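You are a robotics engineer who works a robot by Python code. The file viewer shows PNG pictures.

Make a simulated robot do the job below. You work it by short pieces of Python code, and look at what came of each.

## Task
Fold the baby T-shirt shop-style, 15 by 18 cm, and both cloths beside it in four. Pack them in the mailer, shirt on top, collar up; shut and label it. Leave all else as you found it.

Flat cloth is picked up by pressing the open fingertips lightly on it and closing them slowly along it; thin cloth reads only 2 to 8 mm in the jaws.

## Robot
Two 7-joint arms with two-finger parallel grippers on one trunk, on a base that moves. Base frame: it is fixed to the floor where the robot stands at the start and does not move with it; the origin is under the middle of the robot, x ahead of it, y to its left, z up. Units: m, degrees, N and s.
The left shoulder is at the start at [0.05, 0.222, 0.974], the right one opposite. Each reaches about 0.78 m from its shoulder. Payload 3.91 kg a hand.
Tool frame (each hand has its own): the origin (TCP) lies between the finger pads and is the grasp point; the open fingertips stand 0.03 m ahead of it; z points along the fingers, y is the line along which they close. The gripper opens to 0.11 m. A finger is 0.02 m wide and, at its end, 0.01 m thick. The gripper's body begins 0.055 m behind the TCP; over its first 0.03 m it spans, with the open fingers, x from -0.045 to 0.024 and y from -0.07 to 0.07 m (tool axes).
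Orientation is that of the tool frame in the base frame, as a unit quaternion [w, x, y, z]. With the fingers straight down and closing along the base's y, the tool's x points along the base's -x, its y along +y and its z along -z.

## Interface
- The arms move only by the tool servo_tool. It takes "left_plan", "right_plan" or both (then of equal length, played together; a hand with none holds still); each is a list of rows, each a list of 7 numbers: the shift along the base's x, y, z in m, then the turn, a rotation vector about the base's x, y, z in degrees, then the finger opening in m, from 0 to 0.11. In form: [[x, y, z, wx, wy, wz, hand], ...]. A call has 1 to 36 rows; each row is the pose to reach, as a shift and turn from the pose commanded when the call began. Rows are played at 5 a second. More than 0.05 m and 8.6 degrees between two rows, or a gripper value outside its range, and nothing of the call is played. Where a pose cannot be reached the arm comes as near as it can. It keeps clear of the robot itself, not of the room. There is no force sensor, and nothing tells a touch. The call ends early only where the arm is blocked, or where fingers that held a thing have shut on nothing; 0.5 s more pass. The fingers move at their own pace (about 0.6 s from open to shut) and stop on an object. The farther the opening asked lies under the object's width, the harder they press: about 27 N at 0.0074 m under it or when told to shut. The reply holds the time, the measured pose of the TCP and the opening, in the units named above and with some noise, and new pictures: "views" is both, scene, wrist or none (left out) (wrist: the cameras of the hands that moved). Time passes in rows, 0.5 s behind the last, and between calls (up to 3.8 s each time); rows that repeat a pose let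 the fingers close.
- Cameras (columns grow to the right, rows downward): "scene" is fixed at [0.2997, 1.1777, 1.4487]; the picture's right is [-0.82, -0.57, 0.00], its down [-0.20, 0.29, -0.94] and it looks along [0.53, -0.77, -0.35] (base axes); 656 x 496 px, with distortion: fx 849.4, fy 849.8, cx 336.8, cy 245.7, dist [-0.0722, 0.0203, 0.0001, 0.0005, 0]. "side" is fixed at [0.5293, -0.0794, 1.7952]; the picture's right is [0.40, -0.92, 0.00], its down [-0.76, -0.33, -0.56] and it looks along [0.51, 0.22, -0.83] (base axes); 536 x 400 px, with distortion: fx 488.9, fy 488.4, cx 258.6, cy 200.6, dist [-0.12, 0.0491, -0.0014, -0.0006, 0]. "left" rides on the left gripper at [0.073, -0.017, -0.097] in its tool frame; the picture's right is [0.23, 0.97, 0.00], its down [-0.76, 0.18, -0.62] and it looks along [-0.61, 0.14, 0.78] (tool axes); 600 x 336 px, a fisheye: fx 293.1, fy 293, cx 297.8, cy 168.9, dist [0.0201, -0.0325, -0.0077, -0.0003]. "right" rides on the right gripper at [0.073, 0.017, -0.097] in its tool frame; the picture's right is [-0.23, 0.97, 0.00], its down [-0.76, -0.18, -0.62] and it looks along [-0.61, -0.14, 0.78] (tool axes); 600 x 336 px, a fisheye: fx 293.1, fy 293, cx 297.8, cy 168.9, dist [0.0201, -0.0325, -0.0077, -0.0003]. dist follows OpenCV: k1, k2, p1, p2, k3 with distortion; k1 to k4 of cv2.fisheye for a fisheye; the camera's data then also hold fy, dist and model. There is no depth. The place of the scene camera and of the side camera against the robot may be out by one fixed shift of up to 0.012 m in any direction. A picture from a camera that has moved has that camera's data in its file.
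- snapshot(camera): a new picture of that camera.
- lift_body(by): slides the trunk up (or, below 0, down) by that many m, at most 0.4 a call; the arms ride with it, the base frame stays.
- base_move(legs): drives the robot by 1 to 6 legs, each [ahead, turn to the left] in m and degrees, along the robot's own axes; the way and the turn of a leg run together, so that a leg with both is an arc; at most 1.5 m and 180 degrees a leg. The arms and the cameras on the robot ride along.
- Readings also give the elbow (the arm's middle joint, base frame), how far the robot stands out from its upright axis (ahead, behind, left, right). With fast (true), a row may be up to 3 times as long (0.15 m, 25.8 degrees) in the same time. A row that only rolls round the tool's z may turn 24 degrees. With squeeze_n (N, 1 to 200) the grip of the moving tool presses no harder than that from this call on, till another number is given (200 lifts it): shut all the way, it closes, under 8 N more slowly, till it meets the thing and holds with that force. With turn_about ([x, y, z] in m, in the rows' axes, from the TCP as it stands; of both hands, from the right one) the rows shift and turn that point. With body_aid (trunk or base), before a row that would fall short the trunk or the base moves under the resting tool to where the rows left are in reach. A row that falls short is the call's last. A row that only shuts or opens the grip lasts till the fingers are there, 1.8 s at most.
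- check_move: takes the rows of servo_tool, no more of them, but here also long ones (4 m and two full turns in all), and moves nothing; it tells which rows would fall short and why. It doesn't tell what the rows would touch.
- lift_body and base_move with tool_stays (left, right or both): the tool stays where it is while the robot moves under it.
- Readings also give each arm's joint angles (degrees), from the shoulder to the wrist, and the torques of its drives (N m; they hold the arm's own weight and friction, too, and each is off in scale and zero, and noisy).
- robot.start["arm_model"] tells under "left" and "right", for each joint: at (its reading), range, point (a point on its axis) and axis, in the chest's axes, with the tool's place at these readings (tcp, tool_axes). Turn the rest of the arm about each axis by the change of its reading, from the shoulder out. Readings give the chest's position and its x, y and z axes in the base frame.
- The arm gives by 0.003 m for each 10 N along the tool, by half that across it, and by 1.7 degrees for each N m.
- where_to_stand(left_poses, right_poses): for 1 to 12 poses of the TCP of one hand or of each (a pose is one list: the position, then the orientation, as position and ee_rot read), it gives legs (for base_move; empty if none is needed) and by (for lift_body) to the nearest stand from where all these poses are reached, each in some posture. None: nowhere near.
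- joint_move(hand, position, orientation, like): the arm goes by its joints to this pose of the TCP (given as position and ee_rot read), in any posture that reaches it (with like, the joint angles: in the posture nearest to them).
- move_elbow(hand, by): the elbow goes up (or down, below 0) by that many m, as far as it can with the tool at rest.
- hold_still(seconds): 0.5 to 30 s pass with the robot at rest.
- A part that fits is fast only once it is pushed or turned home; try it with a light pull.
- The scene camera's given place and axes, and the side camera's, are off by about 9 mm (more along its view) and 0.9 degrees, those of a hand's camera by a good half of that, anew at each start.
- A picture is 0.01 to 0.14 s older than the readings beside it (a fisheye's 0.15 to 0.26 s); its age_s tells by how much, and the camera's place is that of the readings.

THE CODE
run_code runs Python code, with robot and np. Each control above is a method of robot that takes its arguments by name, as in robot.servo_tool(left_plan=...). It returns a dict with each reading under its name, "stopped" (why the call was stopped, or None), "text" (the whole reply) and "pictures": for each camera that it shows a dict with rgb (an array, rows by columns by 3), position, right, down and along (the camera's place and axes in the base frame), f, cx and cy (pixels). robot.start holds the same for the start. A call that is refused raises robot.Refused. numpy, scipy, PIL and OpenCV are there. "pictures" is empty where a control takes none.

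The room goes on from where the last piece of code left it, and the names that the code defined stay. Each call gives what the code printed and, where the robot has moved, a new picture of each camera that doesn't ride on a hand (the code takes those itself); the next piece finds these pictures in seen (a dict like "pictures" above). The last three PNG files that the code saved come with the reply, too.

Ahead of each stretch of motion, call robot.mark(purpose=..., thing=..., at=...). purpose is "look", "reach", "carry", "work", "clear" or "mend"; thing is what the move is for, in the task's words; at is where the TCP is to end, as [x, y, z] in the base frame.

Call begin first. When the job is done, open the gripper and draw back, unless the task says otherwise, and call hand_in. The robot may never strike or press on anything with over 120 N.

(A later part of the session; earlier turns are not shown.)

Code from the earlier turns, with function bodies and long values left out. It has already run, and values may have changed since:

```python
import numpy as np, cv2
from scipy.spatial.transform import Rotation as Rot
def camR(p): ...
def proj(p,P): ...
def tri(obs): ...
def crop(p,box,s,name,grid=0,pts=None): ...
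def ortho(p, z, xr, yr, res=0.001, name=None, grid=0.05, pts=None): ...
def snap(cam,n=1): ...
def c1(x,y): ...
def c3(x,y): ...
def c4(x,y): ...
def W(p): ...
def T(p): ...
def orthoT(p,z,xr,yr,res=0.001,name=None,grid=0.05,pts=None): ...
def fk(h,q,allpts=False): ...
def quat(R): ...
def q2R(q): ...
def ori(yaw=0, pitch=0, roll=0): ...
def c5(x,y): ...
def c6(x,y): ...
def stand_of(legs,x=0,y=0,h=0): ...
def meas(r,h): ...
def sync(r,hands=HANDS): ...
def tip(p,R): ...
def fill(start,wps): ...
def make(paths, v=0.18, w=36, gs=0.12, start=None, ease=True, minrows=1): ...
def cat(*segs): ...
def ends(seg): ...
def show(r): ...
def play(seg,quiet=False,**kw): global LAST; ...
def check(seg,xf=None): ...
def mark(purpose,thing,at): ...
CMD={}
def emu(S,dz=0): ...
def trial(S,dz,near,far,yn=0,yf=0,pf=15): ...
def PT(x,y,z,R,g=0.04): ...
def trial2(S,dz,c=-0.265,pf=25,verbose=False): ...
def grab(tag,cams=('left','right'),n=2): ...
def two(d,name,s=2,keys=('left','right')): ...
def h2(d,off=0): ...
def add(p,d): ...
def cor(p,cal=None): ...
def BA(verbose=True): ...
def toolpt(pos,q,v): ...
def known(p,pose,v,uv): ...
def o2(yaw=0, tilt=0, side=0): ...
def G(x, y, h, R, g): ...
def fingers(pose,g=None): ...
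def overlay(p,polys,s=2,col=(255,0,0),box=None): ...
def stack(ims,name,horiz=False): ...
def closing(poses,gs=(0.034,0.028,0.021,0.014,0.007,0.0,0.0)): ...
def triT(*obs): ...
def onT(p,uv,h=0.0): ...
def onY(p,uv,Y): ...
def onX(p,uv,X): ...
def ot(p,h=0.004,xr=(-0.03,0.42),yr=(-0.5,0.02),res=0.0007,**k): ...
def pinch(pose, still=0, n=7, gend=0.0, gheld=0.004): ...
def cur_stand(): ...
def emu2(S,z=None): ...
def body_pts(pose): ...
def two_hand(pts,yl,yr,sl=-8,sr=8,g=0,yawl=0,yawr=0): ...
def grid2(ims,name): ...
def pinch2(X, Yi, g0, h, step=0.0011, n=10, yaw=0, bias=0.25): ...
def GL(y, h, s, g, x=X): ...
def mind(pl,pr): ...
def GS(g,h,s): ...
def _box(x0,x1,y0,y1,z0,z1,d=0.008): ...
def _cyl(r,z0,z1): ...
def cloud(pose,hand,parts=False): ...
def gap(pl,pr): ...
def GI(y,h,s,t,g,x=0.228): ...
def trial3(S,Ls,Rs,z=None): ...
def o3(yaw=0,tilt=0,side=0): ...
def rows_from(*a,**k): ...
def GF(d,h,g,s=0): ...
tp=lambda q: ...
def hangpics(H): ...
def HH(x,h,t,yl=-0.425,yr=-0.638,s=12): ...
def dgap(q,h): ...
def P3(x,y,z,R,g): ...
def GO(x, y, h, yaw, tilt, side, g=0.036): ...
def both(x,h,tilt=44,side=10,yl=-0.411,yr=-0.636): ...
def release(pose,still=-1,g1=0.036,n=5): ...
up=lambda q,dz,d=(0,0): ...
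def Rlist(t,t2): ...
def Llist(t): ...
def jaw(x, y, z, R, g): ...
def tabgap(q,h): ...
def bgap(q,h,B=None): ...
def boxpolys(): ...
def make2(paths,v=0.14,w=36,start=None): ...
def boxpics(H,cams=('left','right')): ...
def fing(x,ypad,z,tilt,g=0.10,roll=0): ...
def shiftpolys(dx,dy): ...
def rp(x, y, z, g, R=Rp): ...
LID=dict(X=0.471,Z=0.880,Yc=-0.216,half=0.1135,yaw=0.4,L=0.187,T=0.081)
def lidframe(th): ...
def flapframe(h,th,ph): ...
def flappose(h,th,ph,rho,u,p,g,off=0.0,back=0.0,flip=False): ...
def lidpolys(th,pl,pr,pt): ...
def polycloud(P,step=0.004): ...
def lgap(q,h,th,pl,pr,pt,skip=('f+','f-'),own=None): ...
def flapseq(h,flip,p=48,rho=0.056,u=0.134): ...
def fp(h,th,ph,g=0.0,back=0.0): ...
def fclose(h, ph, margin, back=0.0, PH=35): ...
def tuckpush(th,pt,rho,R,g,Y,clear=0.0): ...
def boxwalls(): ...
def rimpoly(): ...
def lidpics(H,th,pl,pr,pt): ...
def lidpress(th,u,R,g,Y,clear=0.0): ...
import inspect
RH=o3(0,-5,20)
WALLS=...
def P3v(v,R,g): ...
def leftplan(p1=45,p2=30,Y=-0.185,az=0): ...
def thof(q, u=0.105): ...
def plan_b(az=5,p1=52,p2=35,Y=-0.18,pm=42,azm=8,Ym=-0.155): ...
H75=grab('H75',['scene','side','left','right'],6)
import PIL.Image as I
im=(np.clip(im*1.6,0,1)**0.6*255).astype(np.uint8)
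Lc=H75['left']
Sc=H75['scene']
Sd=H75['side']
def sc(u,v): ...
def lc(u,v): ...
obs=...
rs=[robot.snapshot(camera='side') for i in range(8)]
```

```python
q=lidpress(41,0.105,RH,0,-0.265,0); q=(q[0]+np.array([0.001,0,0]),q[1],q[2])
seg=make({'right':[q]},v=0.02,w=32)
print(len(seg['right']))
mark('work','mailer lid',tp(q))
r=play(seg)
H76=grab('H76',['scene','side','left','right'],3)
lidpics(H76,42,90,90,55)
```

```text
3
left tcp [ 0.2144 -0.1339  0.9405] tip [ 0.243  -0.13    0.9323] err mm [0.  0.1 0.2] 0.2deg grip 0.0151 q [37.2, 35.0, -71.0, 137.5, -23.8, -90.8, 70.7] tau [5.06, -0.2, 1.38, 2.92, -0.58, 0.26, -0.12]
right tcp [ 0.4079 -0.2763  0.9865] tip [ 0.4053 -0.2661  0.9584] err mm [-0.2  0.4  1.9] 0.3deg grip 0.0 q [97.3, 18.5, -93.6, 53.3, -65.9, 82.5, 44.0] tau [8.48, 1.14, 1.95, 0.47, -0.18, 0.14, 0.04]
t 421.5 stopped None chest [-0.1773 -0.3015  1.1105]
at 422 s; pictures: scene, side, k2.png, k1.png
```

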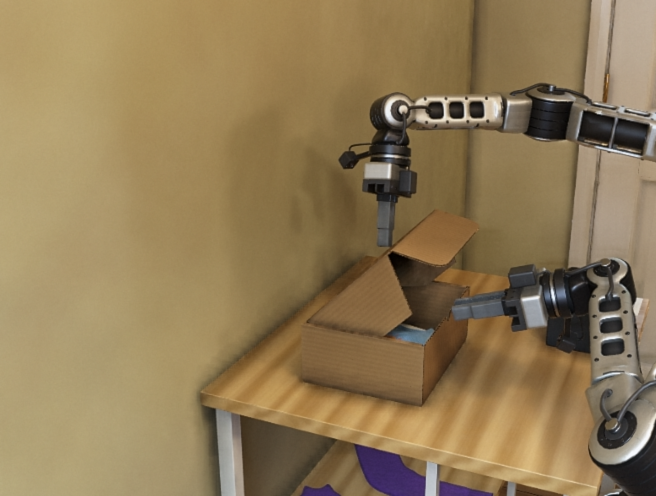

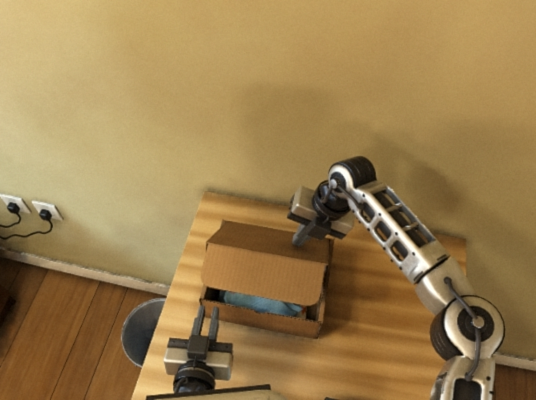

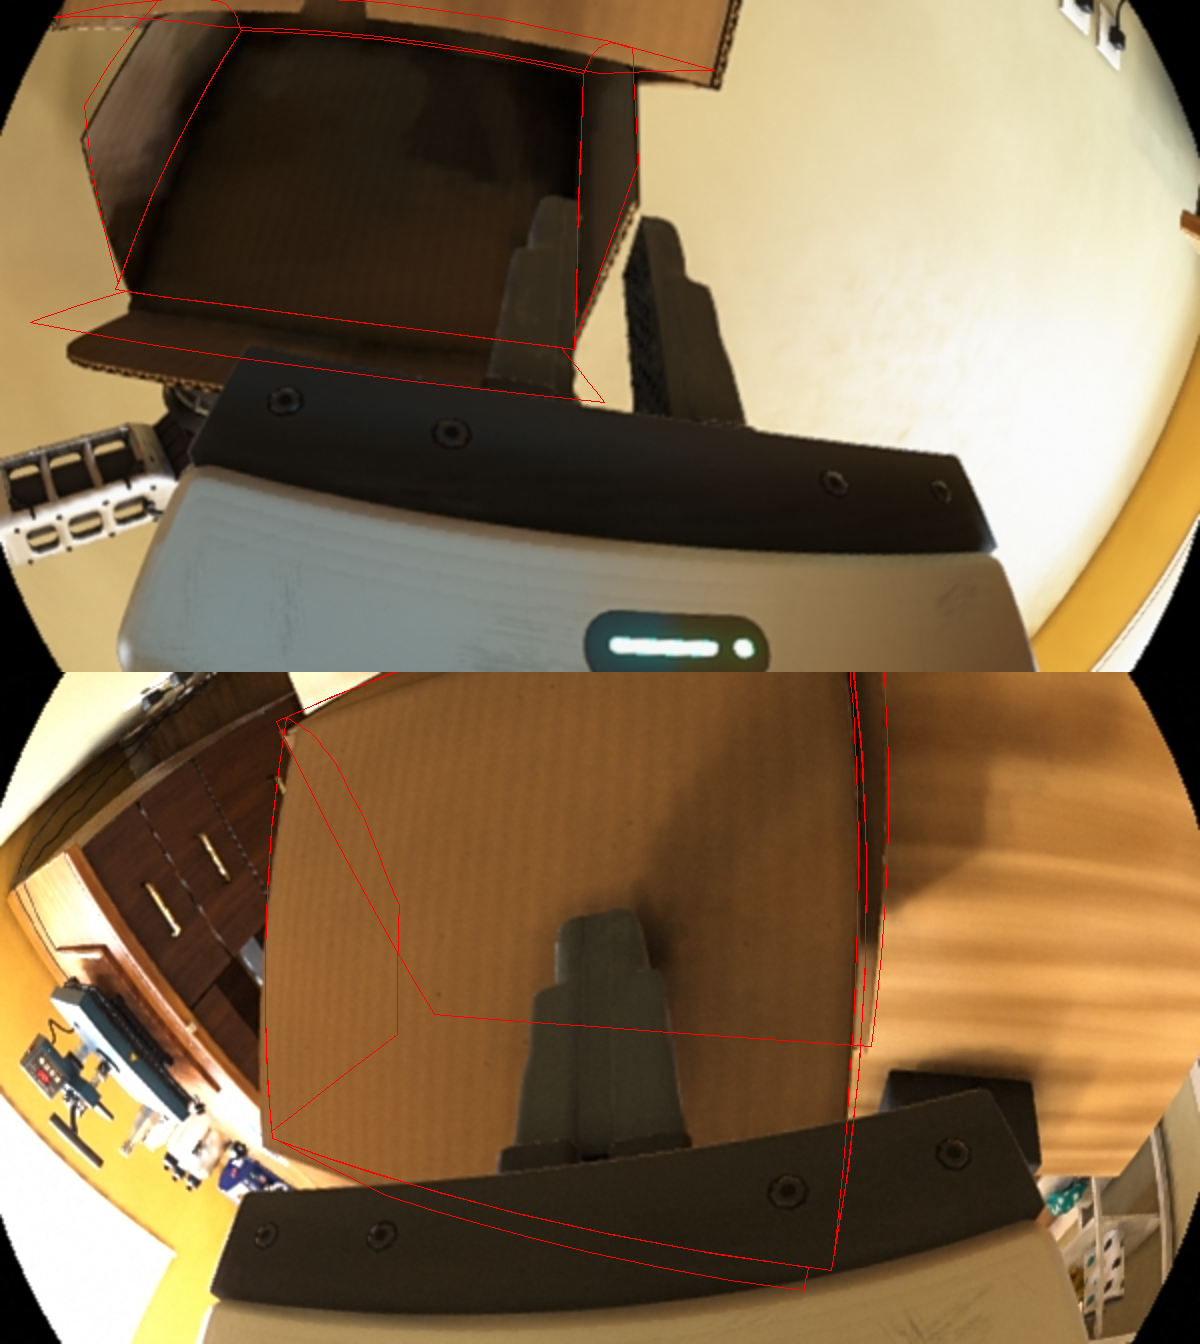

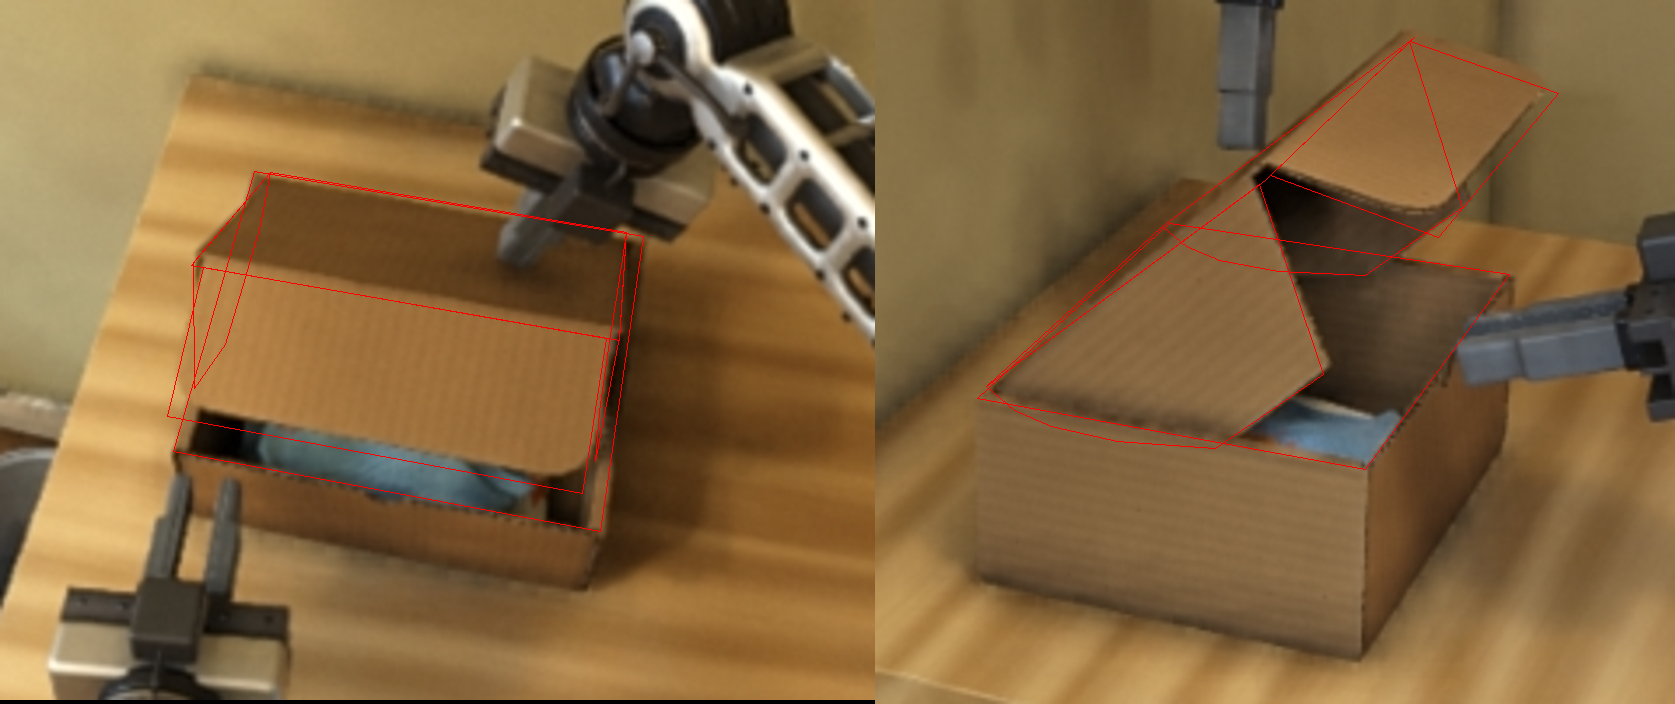

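```python
LID.update(X=0.4735,Z=0.881,Yc=-0.2152,yaw=0.9)
lidpics(H76,44,90,90,55)
TIP0=np.array([0.4053,-0.2661,0.9584]); TH0=44
def rh(th,extra=0.0019):
    H,eu,en,ey=lidframe(TH0); d=TIP0-H; a,b,c=d@eu,d@en,d@ey
    H,eu,en,ey=lidframe(th); p=H+a*eu+b*en+c*ey
    return P3(p[0],p[1],p[2]-extra,RH,0.0)
print(tp(rh(44)),tp(CMD['right']))
TH=32
L,_,pu=plan_b(az=0)
L2=[P3(0.224,-0.155,0.955,o2(4,48,0),0.004),P3(0.235,-0.177,0.983,o2(0,38,0),0.0),tuckpush(TH,55,0.052,o2(0,38,0),0.0,-0.18,0.006)]
R2=[rh(40),rh(34),rh(32)]
seg=make({'left':L2,'right':R2},v=0.09,w=30)
print(check(seg)['text'])
for a,b in zip(seg['left'],seg['right']):
    th=min(np.arange(20,50,0.25),key=lambda t:np.linalg.norm(tp(rh(t))-tp(b)))
    print(np.round(tp(a),3),round(a[2],3),th,gap(a,b)[0],lgap(a,'left',th,90,90,55),lgap(a,'left',th+2,90,90,55)[0],bgap(a,'left',WALLS),tabgap(a,'left'))
```

```text
[ 0.4053 -0.2661  0.9565] [ 0.4054 -0.2665  0.9565]
every row is in reach
[ 0.239 -0.132  0.933] 0.013 44.0 0.1876 (0.0553, 'f-', 'tuck') 0.0638 (0.0588, 'f-', 'F') 0.1
[ 0.233 -0.136  0.936] 0.011 43.5 0.1895 (0.0525, 'f-', 'tuck') 0.061 (0.0662, 'f-', 'F') 0.1165
[ 0.229 -0.141  0.94 ] 0.009 42.75 0.1888 (0.0471, 'f-', 'tuck') 0.0553 (0.0733, 'f-', 'F') 0.1351
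[ 0.226 -0.147  0.946] 0.007 41.75 0.1865 (0.0392, 'f-', 'tuck') 0.0474 (0.0805, 'f-', 'F') 0.1553
[ 0.225 -0.153  0.953] 0.005 40.5 0.1836 (0.0297, 'f-', 'tuck') 0.0379 (0.088, 'f-', 'F') 0.1648
[ 0.225 -0.161  0.964] 0.003 38.5 0.1752 (0.0154, 'f-', 'tuck') 0.0221 (0.0972, 'f-', 'F') 0.1762
[ 0.23  -0.171  0.979] 0.001 35.75 0.1573 (0.0186, 'f-', 'tuck') 0.0147 (0.1075, 'f-', 'F') 0.1916
[ 0.238 -0.178  0.983] 0.0 33.5 0.1435 (0.0229, 'f+', 'tuck') 0.0177 (0.108, 'f+', 'F') 0.1961
[ 0.252 -0.182  0.977] 0.0 32.5 0.1298 (0.0153, 'f+', 'tuck') 0.0091 (0.0969, 'f+', 'F') 0.1902
[ 0.26  -0.183  0.97 ] 0.0 32.0 0.1237 (0.0077, 'f+', 'tuck') 0.0017 (0.088, 'f+', 'F') 0.1838
at 422 s; pictures: scene, side, k2.png, k1.png
```

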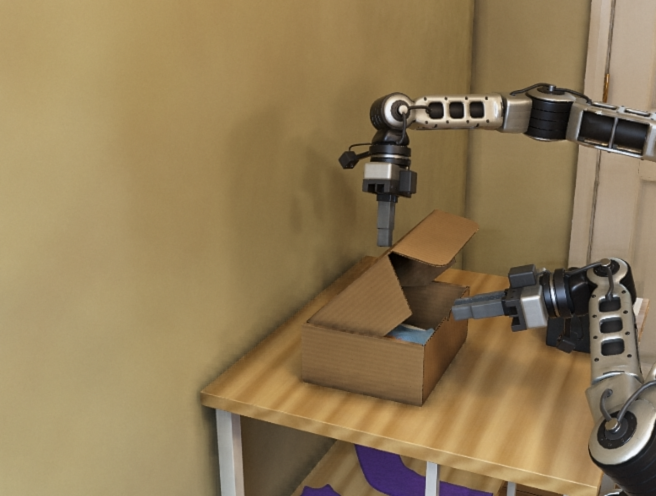

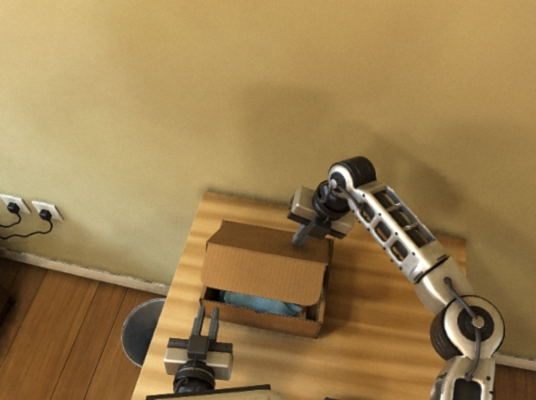

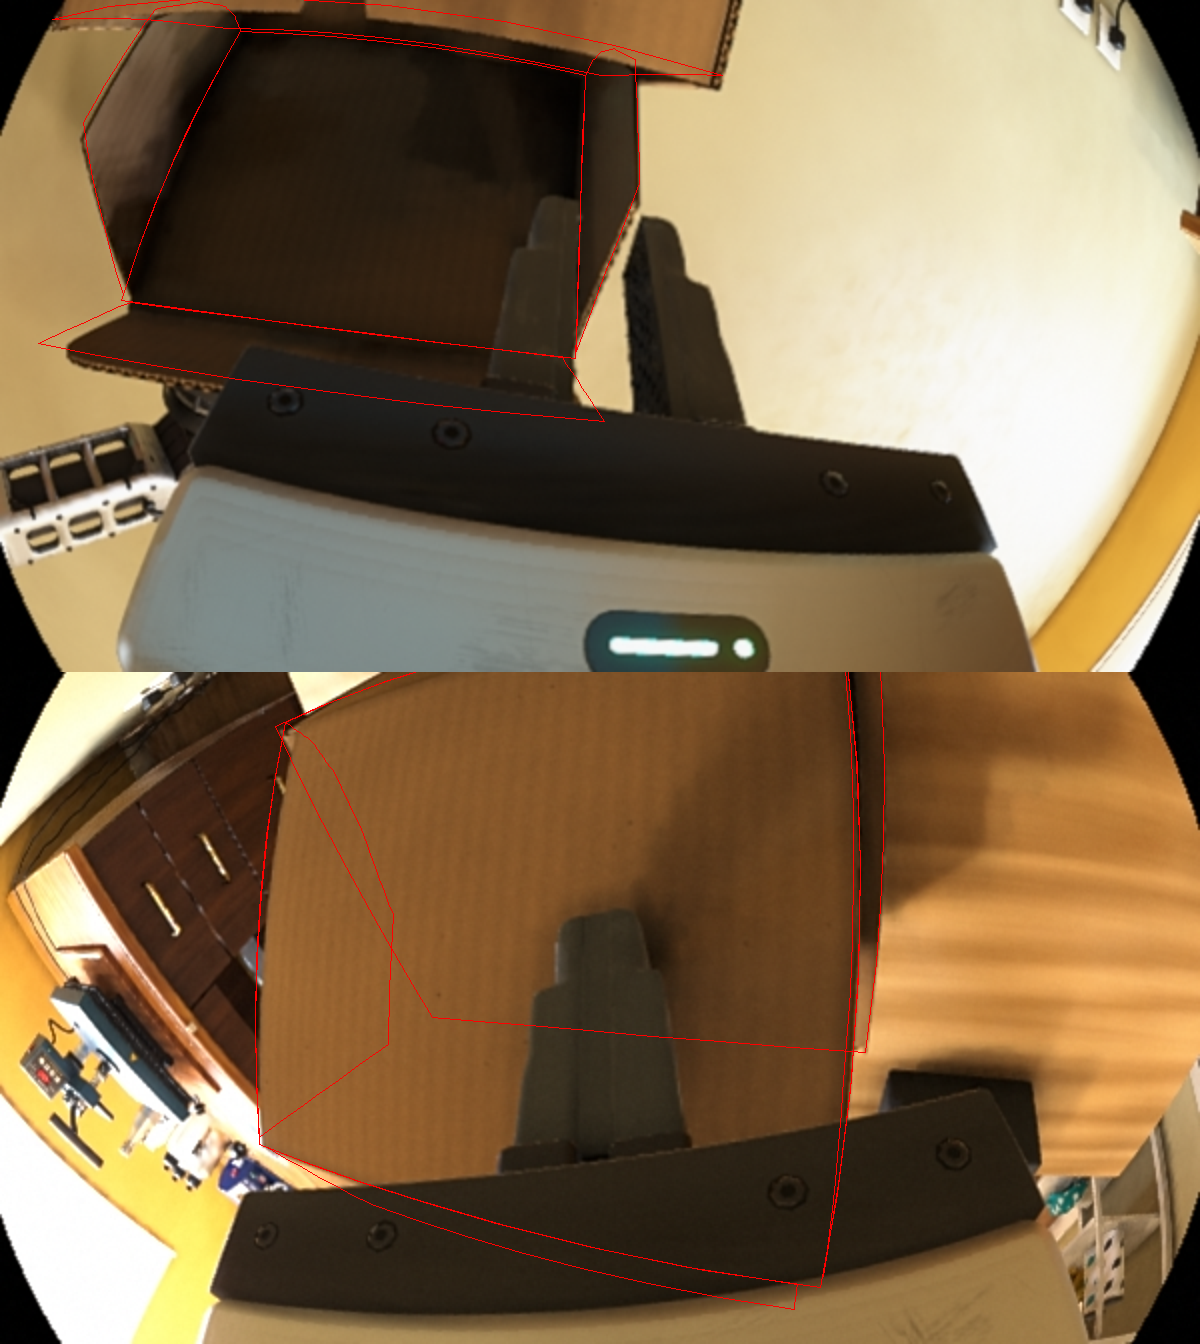

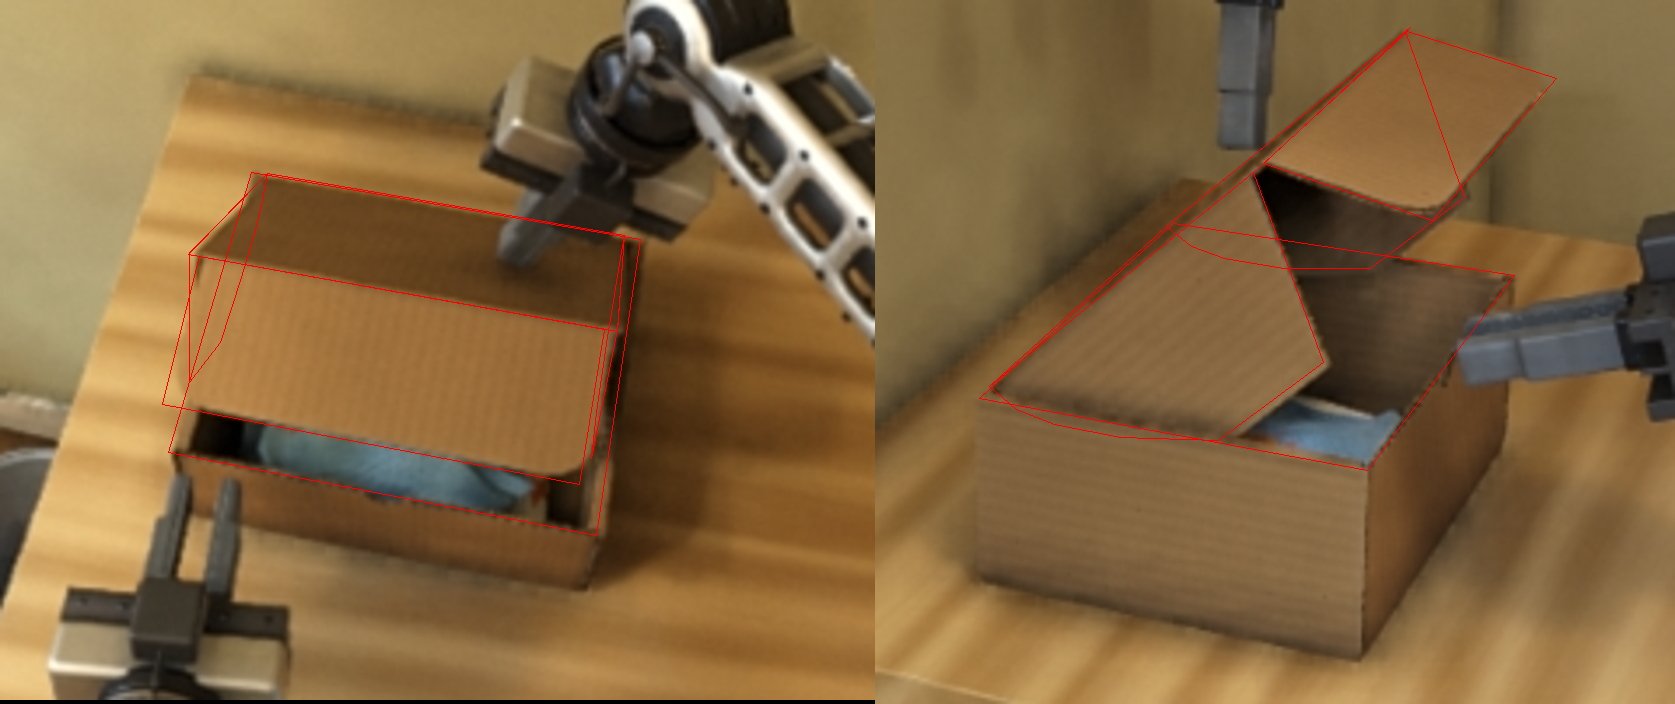

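```python
def lpush(th,pt,p,Y=-0.18,rho=0.052,clear=0.0): return tuckpush(th,pt,rho,o2(0,90-p,0),0.0,Y,clear)
L3=L2+[lpush(32,pt,52+(35-52)*(pt-55)/54) for pt in (66,78,90,104)]
R3=R2+[rh(32)]*4
seg=make({'left':L3,'right':R3},v=0.08,w=28)
print(len(seg['left']),check(seg)['text'])
print(min(gap(a,b)[0] for a,b in zip(seg['left'],seg['right'])),min(bgap(a,'left',WALLS)[0] for a in seg['left']))
mark('work','mailer tuck flap',tp(L3[-1]))
r=play(seg)
H77=grab('H77',['scene','side','left','right'],3)
lidpics(H77,32,90,90,104)
```

```text
14 every row is in reach
0.1052 0.0454
left tcp [ 0.2666 -0.183   0.9518] tip [ 0.2907 -0.183   0.9339] err mm [-0.9 -0.1  0.5] 0.1deg grip 0.0 q [62.2, 27.0, -72.6, 124.7, 19.1, -92.6, 70.9] tau [7.69, -1.09, 2.19, 1.71, -0.29, 0.26, -0.07]
right tcp [ 0.3934 -0.2766  0.969 ] tip [ 0.3908 -0.2664  0.9409] err mm [ 0.1 -0.   0.5] 0.3deg grip 0.0 q [96.2, 21.4, -94.4, 60.4, -67.0, 79.3, 47.3] tau [9.51, 0.61, 3.11, 0.94, 0.01, 0.01, -0.06]
t 424.7 stopped None chest [-0.1773 -0.3015  1.1108]
at 425 s; pictures: scene, side, k2.png, k1.png
```

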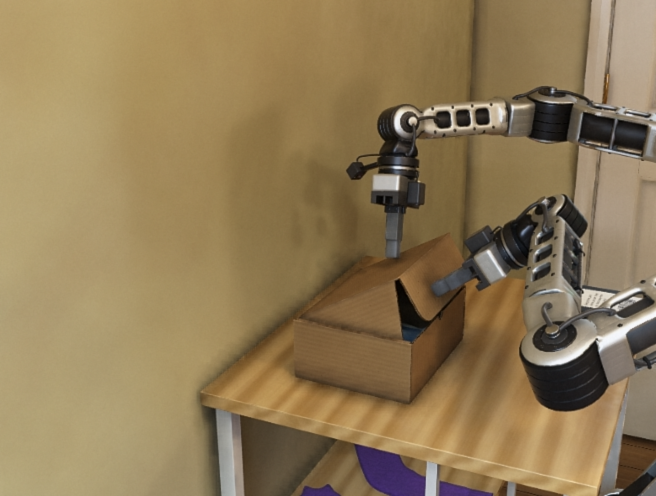

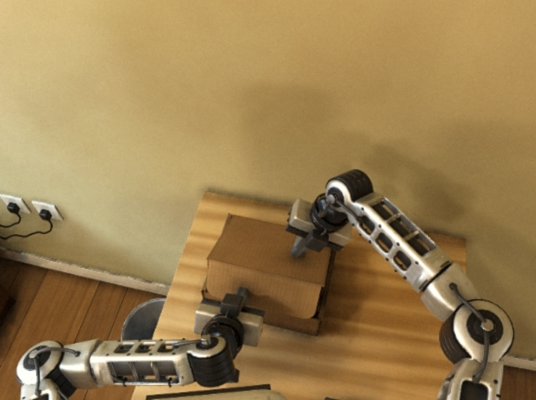

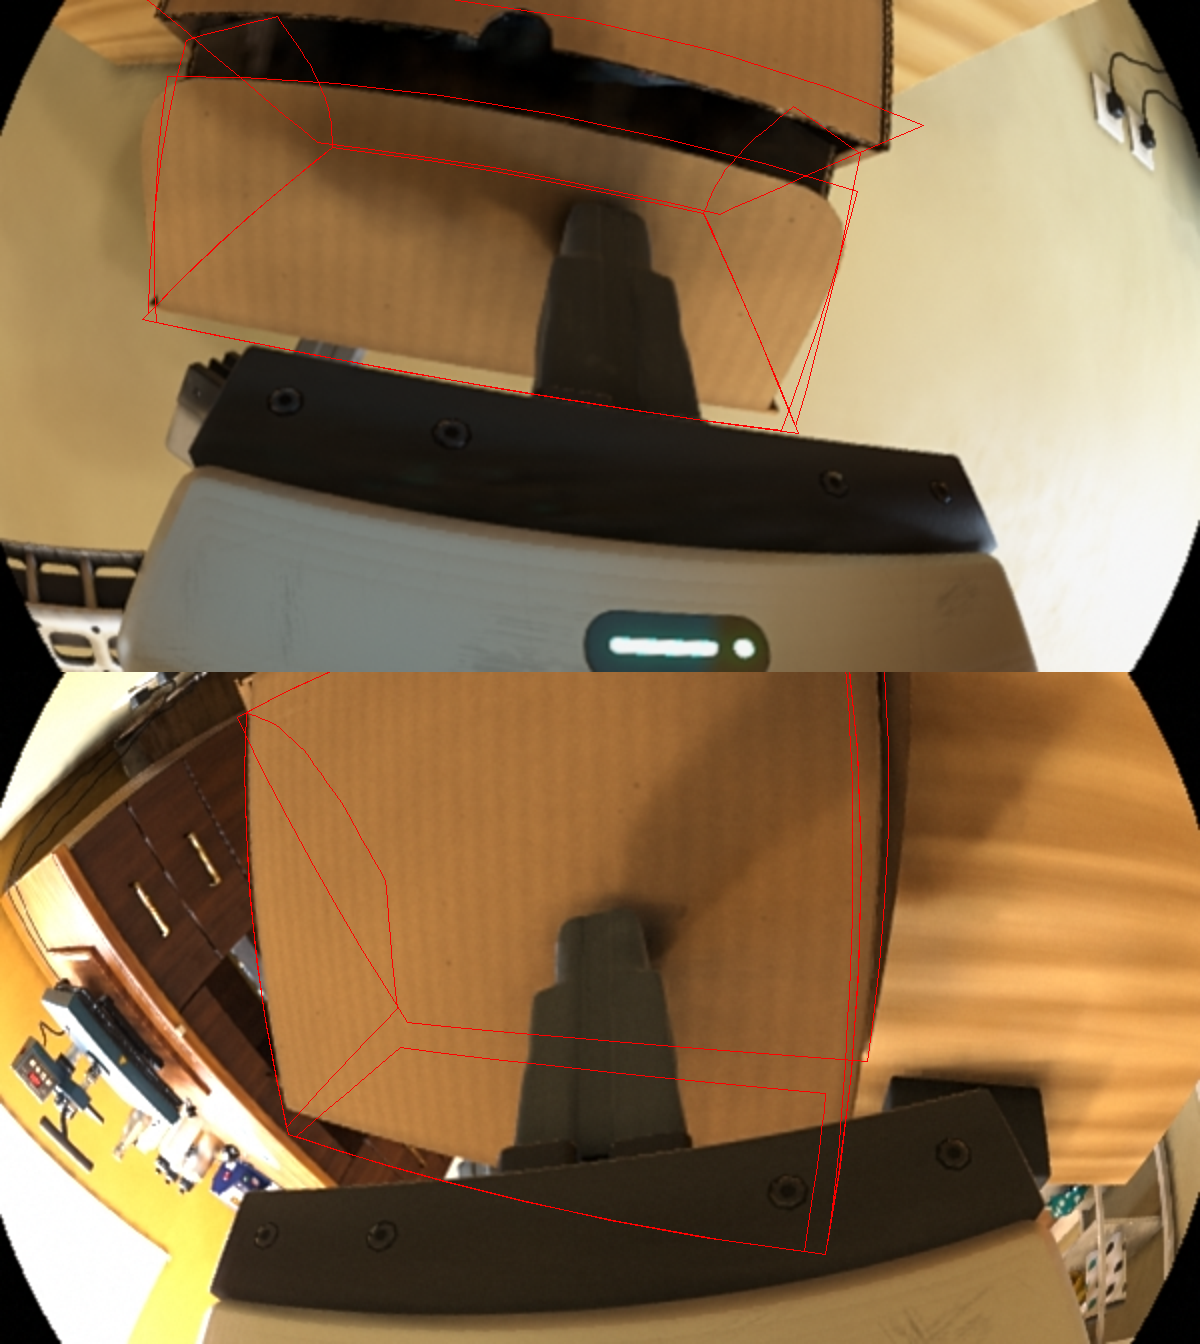

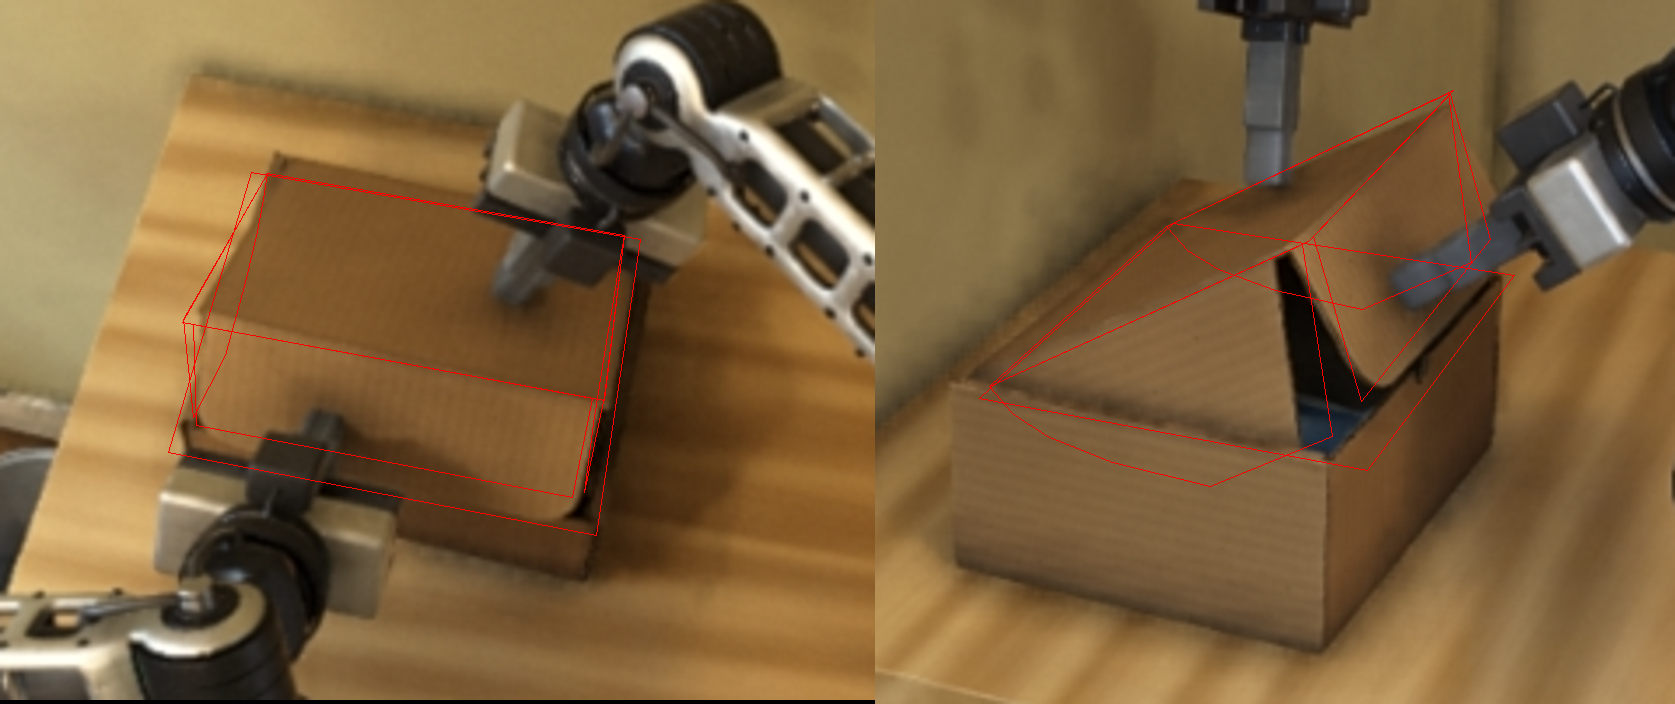

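```python
H77=grab('H77',['scene','side','left','right'],6)
crop(H77['scene'],(285,225,480,410),7,'a.png',grid=10)
crop(H77['left'],(50,0,470,230),3.6,'b.png',grid=20)
crop(H77['side'],(190,205,345,345),8,'c.png',grid=10)
```

```text
at 425 s; pictures: a.png, b.png, c.png
```

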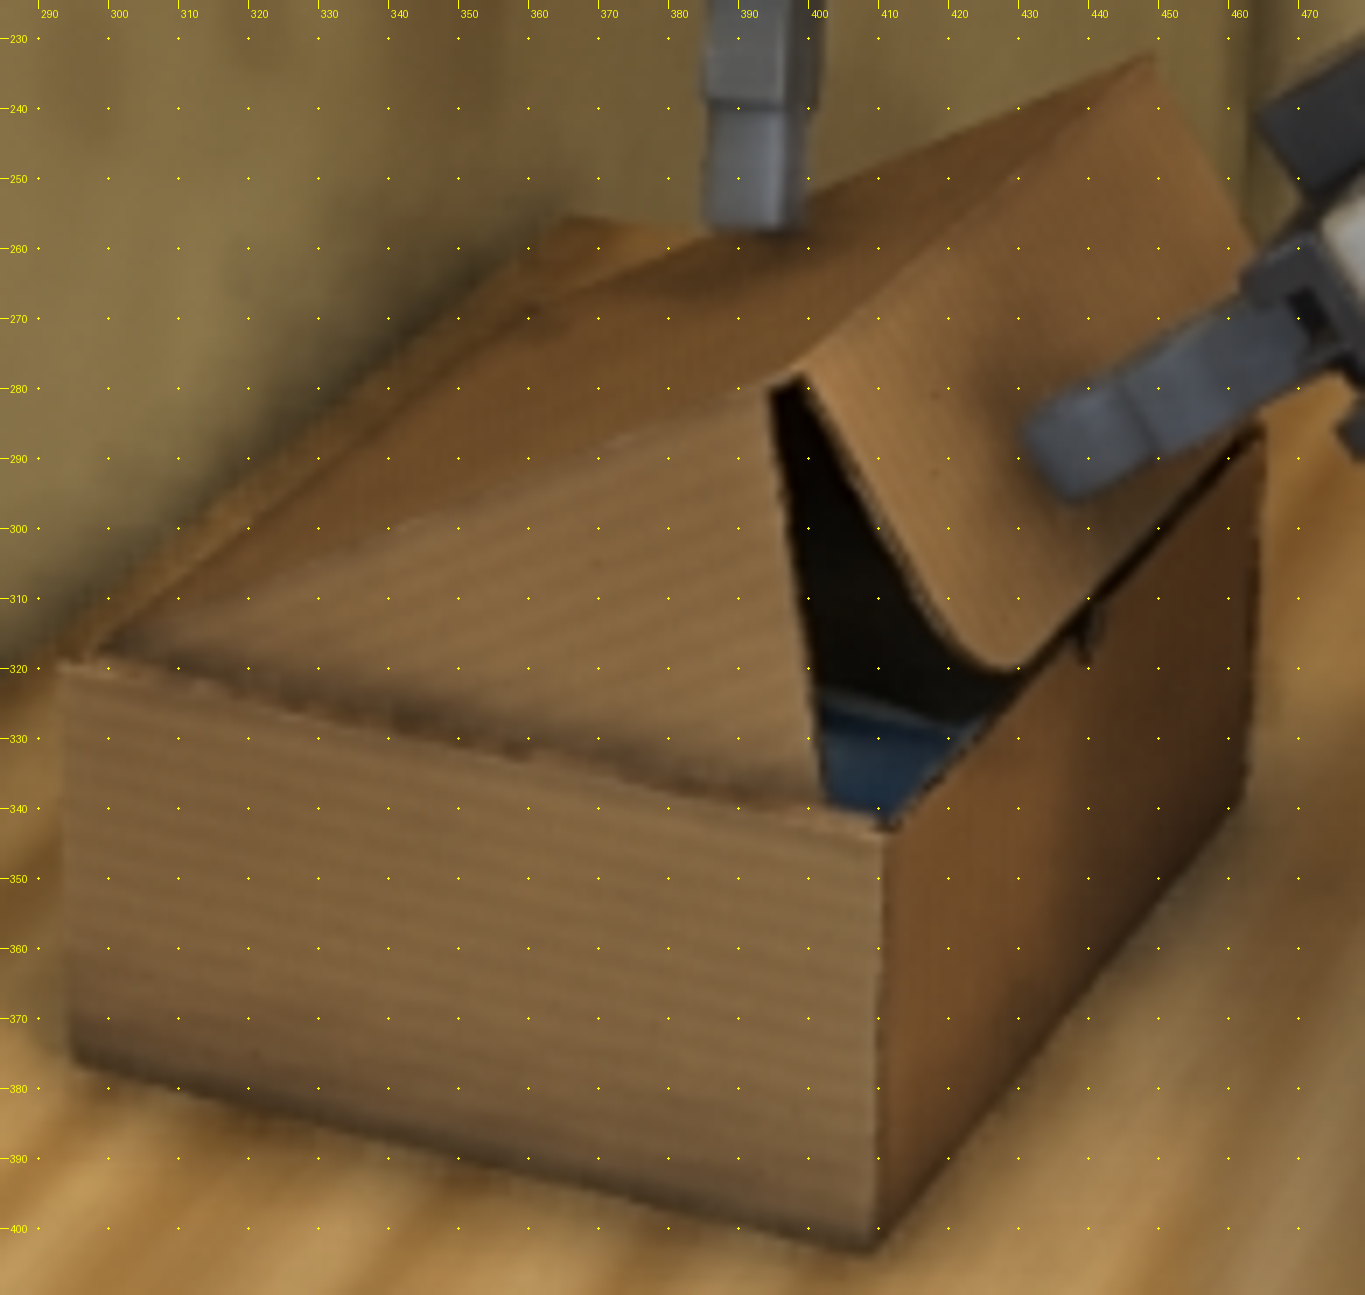

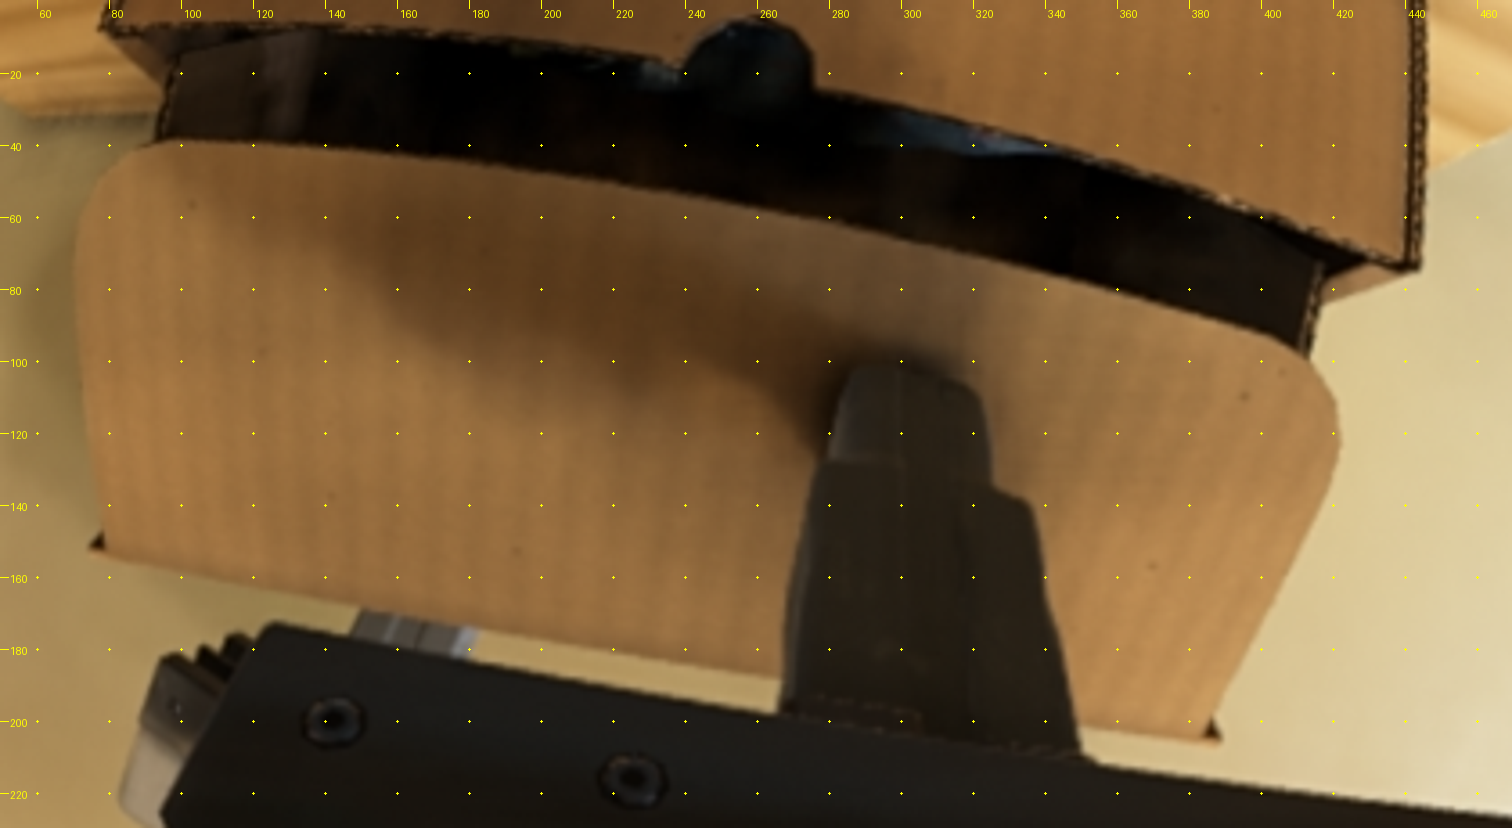

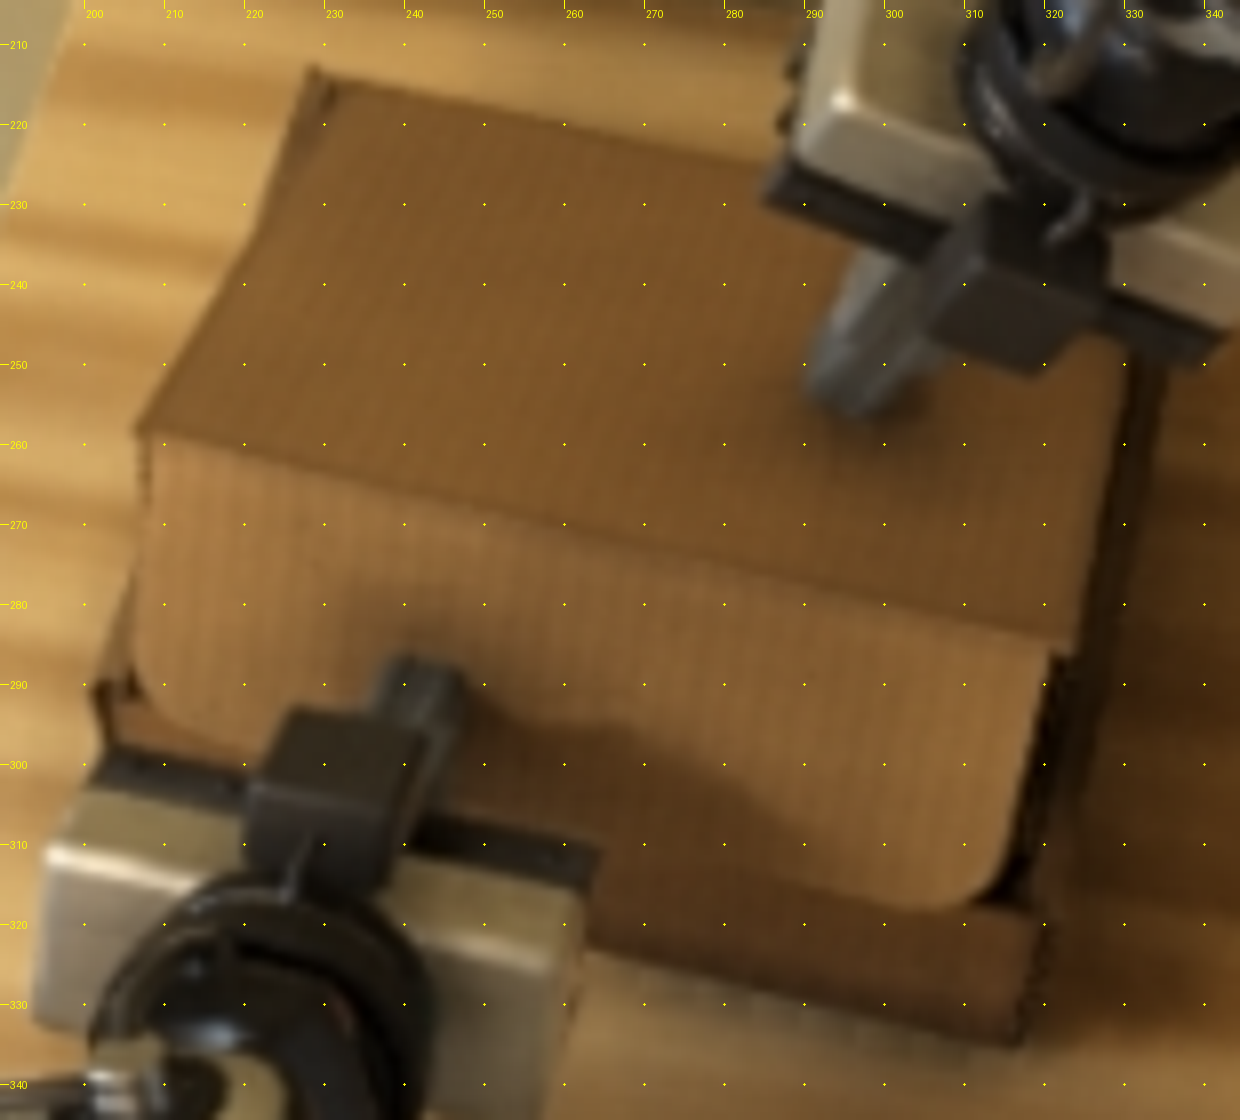

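```python
from scipy.optimize import least_squares as lsq
def pj(p,P): return proj(cor(p),np.array([W(x) for x in np.atleast_2d(P)]))
def boxpts(x):
    X,Yc,yaw,th,pt,Z,D,Tl,tilt=x
    Rz=Rot.from_euler('z',yaw,degrees=True).as_matrix()@Rot.from_euler('y',tilt,degrees=True).as_matrix(); H=np.array([X,Yc,Z]); t=np.radians(th); a=np.radians(th-pt)
    loc=lambda u,y,z:H+Rz@np.array([u,y,z])
    cx,cz=-LID['L']*np.cos(t),LID['L']*np.sin(t)
    tx,tz=cx-Tl*np.cos(a),cz+Tl*np.sin(a)
    return dict(FL=loc(-D,0.123,0),FR=loc(-D,-0.123,0),BL=loc(0.002,0.123,0),BR=loc(0.002,-0.123,0),FLb=loc(-D,0.123,-0.1),FRb=loc(-D,-0.123,-0.1),BLb=loc(0.002,0.123,-0.1),
      CL=loc(cx,0.1135,cz),CR=loc(cx,-0.1135,cz),TL=loc(tx,0.1,tz),TR=loc(tx,-0.1,tz))
def fitbox(H,pts,lines,x0,show=True):
    def res(x):
        B=boxpts(x); out=[]
        for cam,k,uv,w in pts: out+=list(w*(pj(H[cam],B[k])[0]-uv))
        for cam,(k1,k2),uv,w in lines:
            c=pj(H[cam],np.linspace(B[k1],B[k2],60)); d=np.diff(c,axis=0); i=np.argmin(np.linalg.norm(c[:-1]+d/2-uv,axis=1))
            n=np.array([d[i,1],-d[i,0]]); out.append(w*(n@(np.array(uv)-c[i]))/np.linalg.norm(n))
        out+=[(x[5]-0.881)*400,(x[6]-0.196)*400,(x[7]-0.081)*400,x[8]*0.7]
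        return np.array(out)
    s=lsq(res,x0,x_scale=[0.001,0.001,0.3,0.3,1,0.001,0.001,0.001,0.3],diff_step=None)
    if show: print(dict(zip('X Yc yaw th pt Z D T tilt'.split(),s.x.round(4)))); print(s.fun.round(1))
    return s.x
pts=[('scene','FL',(410.8,343),1),('scene','FR',(465,285.5),1),('scene','BL',(293,319),1),('scene','FLb',(409.3,403),0.7),('scene','BLb',(294.5,376.5),0.7),('scene','FRb',(462.5,338),0.5),('scene','CL',(397,276.5),0.7),('scene','CR',(449.3,232.5),1),
 ('left','FL',(443.5,74.5),0.7),('left','FR',(77,8),0.7),('left','CL',(388.5,205.5),0.7),('left','CR',(74.3,151.8),0.7),
 ('side','BL',(228.5,213),1),('side','CL',(206.3,258.3),1),('side','CR',(323.5,286),1),('side','FL',(201,290),1),('side','FR',(321,319.3),0.7),('side','FRb',(317,335.3),0.7)]
lines=[('left',('TL','TR'),(140,39.5),0.7),('left',('TL','TR'),(260,56.5),0.7),('left',('TL','TR'),(380,86.5),0.7),('scene',('TL','TR'),(440,311),1),('scene',('TL','TR'),(455,293),1),('side',('TL','TR'),(290,315),1),('side',('TL','TR'),(220,297.5),1)]
XB=fitbox(H77,pts,lines,[0.485,-0.218,-2,31,88,0.881,0.196,0.081,0])
B=boxpts(XB); print({k:v.round(4) for k,v in B.items()})
```

```text
{'X': np.float64(0.4849), 'Yc': np.float64(-0.2244), 'yaw': np.float64(-1.92), 'th': np.float64(29.6691), 'pt': np.float64(83.1243), 'Z': np.float64(0.8807), 'D': np.float64(0.1932), 'T': np.float64(0.0807), 'tilt': np.float64(0.3594)}
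[ 0.3 -0.9 -0.  -1.9  1.  -0.6  0.4 -0.6  0.9 -0.7  0.1 -0.6 -0.5  0.3 -0.3 -1.8 -0.5 -1.2 -0.1 -1.4  0.9 -1.1 -1.1 -1.1 -0.4 -1.  -1.7 -1.4 -0.8
 -1.9 -0.5 -0.3 -0.8 -0.6 -1.2  0.1 -0.2 -0.1  0.6 -1.2  0.   0.3  0.8 -0.1 -1.1 -0.1  0.3]
{'FL': array([ 0.296 , -0.095 ,  0.8819]), 'FR': array([ 0.2877, -0.3409,  0.8819]), 'BL': array([ 0.4911, -0.1016,  0.8807]), 'BR': array([ 0.4828, -0.3474,  0.8807]), 'FLb': array([ 0.2953, -0.095 ,  0.7819]), 'FRb': array([ 0.2871, -0.3409,  0.7819]), 'BLb': array([ 0.4904, -0.1015,  0.7807]), 'CL': array([ 0.3248, -0.1055,  0.9755]), 'CR': array([ 0.3172, -0.3324,  0.9755]), 'TL': array([ 0.2759, -0.1174,  0.911 ]), 'TR': array([ 0.2692, -0.3173,  0.911 ])}
at 425 s; pictures: none, as the robot has not moved
```

```python
def setlid(x): LID.update(X=x[0],Yc=x[1],yaw=x[2],Z=x[5])
setlid(XB)
def tuckcoords(t,th,pt):
    H,eu,en,ey=lidframe(th); a=np.radians(pt); dt=eu*np.cos(a)+en*np.sin(a); n=eu*np.sin(a)-en*np.cos(a); d=t-H-eu*LID['L']
    return d@dt,d@n,d@ey+LID['Yc']
def lidcoords(t,th):
    H,eu,en,ey=lidframe(th); d=t-H; return d@eu,-d@en,d@ey+LID['Yc']
print(tuckcoords(np.array([0.2907,-0.183,0.9339]),XB[3],XB[4]),lidcoords(np.array([0.3908,-0.2664,0.9409]),XB[3]))
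for pt,p,rho in ((83.1,35,0.052),(95,27,0.049),(108,18,0.046)):
    print(np.round(tp(lpush(29.7,pt,p,-0.189,rho)),4))
```

```text
(np.float64(0.05097686694297166), np.float64(0.0006319188710830505), np.float64(-0.18953104349213273)) (np.float64(0.11033918040840139), np.float64(0.006451505370849773), np.float64(-0.2695304723689411))
[ 0.289  -0.1824  0.934 ]
[ 0.2991 -0.1828  0.931 ]
[ 0.3094 -0.1831  0.9301]
at 425 s; pictures: none, as the robot has not moved
```

```python
L4=[lpush(29.7,95,27,-0.192,0.0485,-0.003),lpush(29.7,108,18,-0.195,0.045,-0.003)]
c=CMD['right']
R4=[(c[0]+np.array([-0.001,0,-0.0007]),c[1],c[2]),(c[0]+np.array([-0.002,0,-0.0012]),c[1],c[2])]
seg=make({'left':L4,'right':R4},v=0.025,w=16)
print(len(seg['left']),check(seg)['text'])
for a,b in zip(seg['left'],seg['right']): print(np.round(tp(a),4),gap(a,b)[0],tabgap(a,'left'))
mark('work','mailer tuck flap',tp(L4[-1]))
r=play(seg)
H78=grab('H78',['scene','side','left','right'],5)
lidpics(H78,29.7,90,90,108)
```

```text
7 every row is in reach
[ 0.2932 -0.1833  0.9327] 0.1038 0.1421
[ 0.2966 -0.1842  0.9313] 0.1007 0.1326
[ 0.2999 -0.1852  0.9305] 0.0976 0.1236
[ 0.3034 -0.1863  0.9301] 0.0944 0.1152
[ 0.3069 -0.1874  0.93  ] 0.0911 0.1072
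[ 0.3105 -0.1886  0.9302] 0.0877 0.0997
[ 0.3124 -0.1892  0.9305] 0.0859 0.0961
left tcp [ 0.2823 -0.1887  0.939 ] tip [ 0.3108 -0.1888  0.9296] err mm [-1.6  0.5 -0.8] 0.5deg grip 0.0 q [57.0, 28.2, -81.9, 122.8, -9.0, -82.9, 78.5] tau [8.59, -1.21, 3.45, 1.58, -0.79, 0.47, -0.1]
right tcp [ 0.3923 -0.2772  0.9688] tip [ 0.3898 -0.267   0.9407] err mm [ 0.9 -0.6  1.5] 0.3deg grip 0.0 q [96.1, 21.9, -94.5, 61.3, -67.2, 78.9, 47.7] tau [7.91, -0.15, 2.35, 1.45, 0.42, 0.17, 0.01]
t 427.0 stopped None chest [-0.1772 -0.3014  1.1116]
at 427 s; pictures: scene, side, k2.png, k1.png
```

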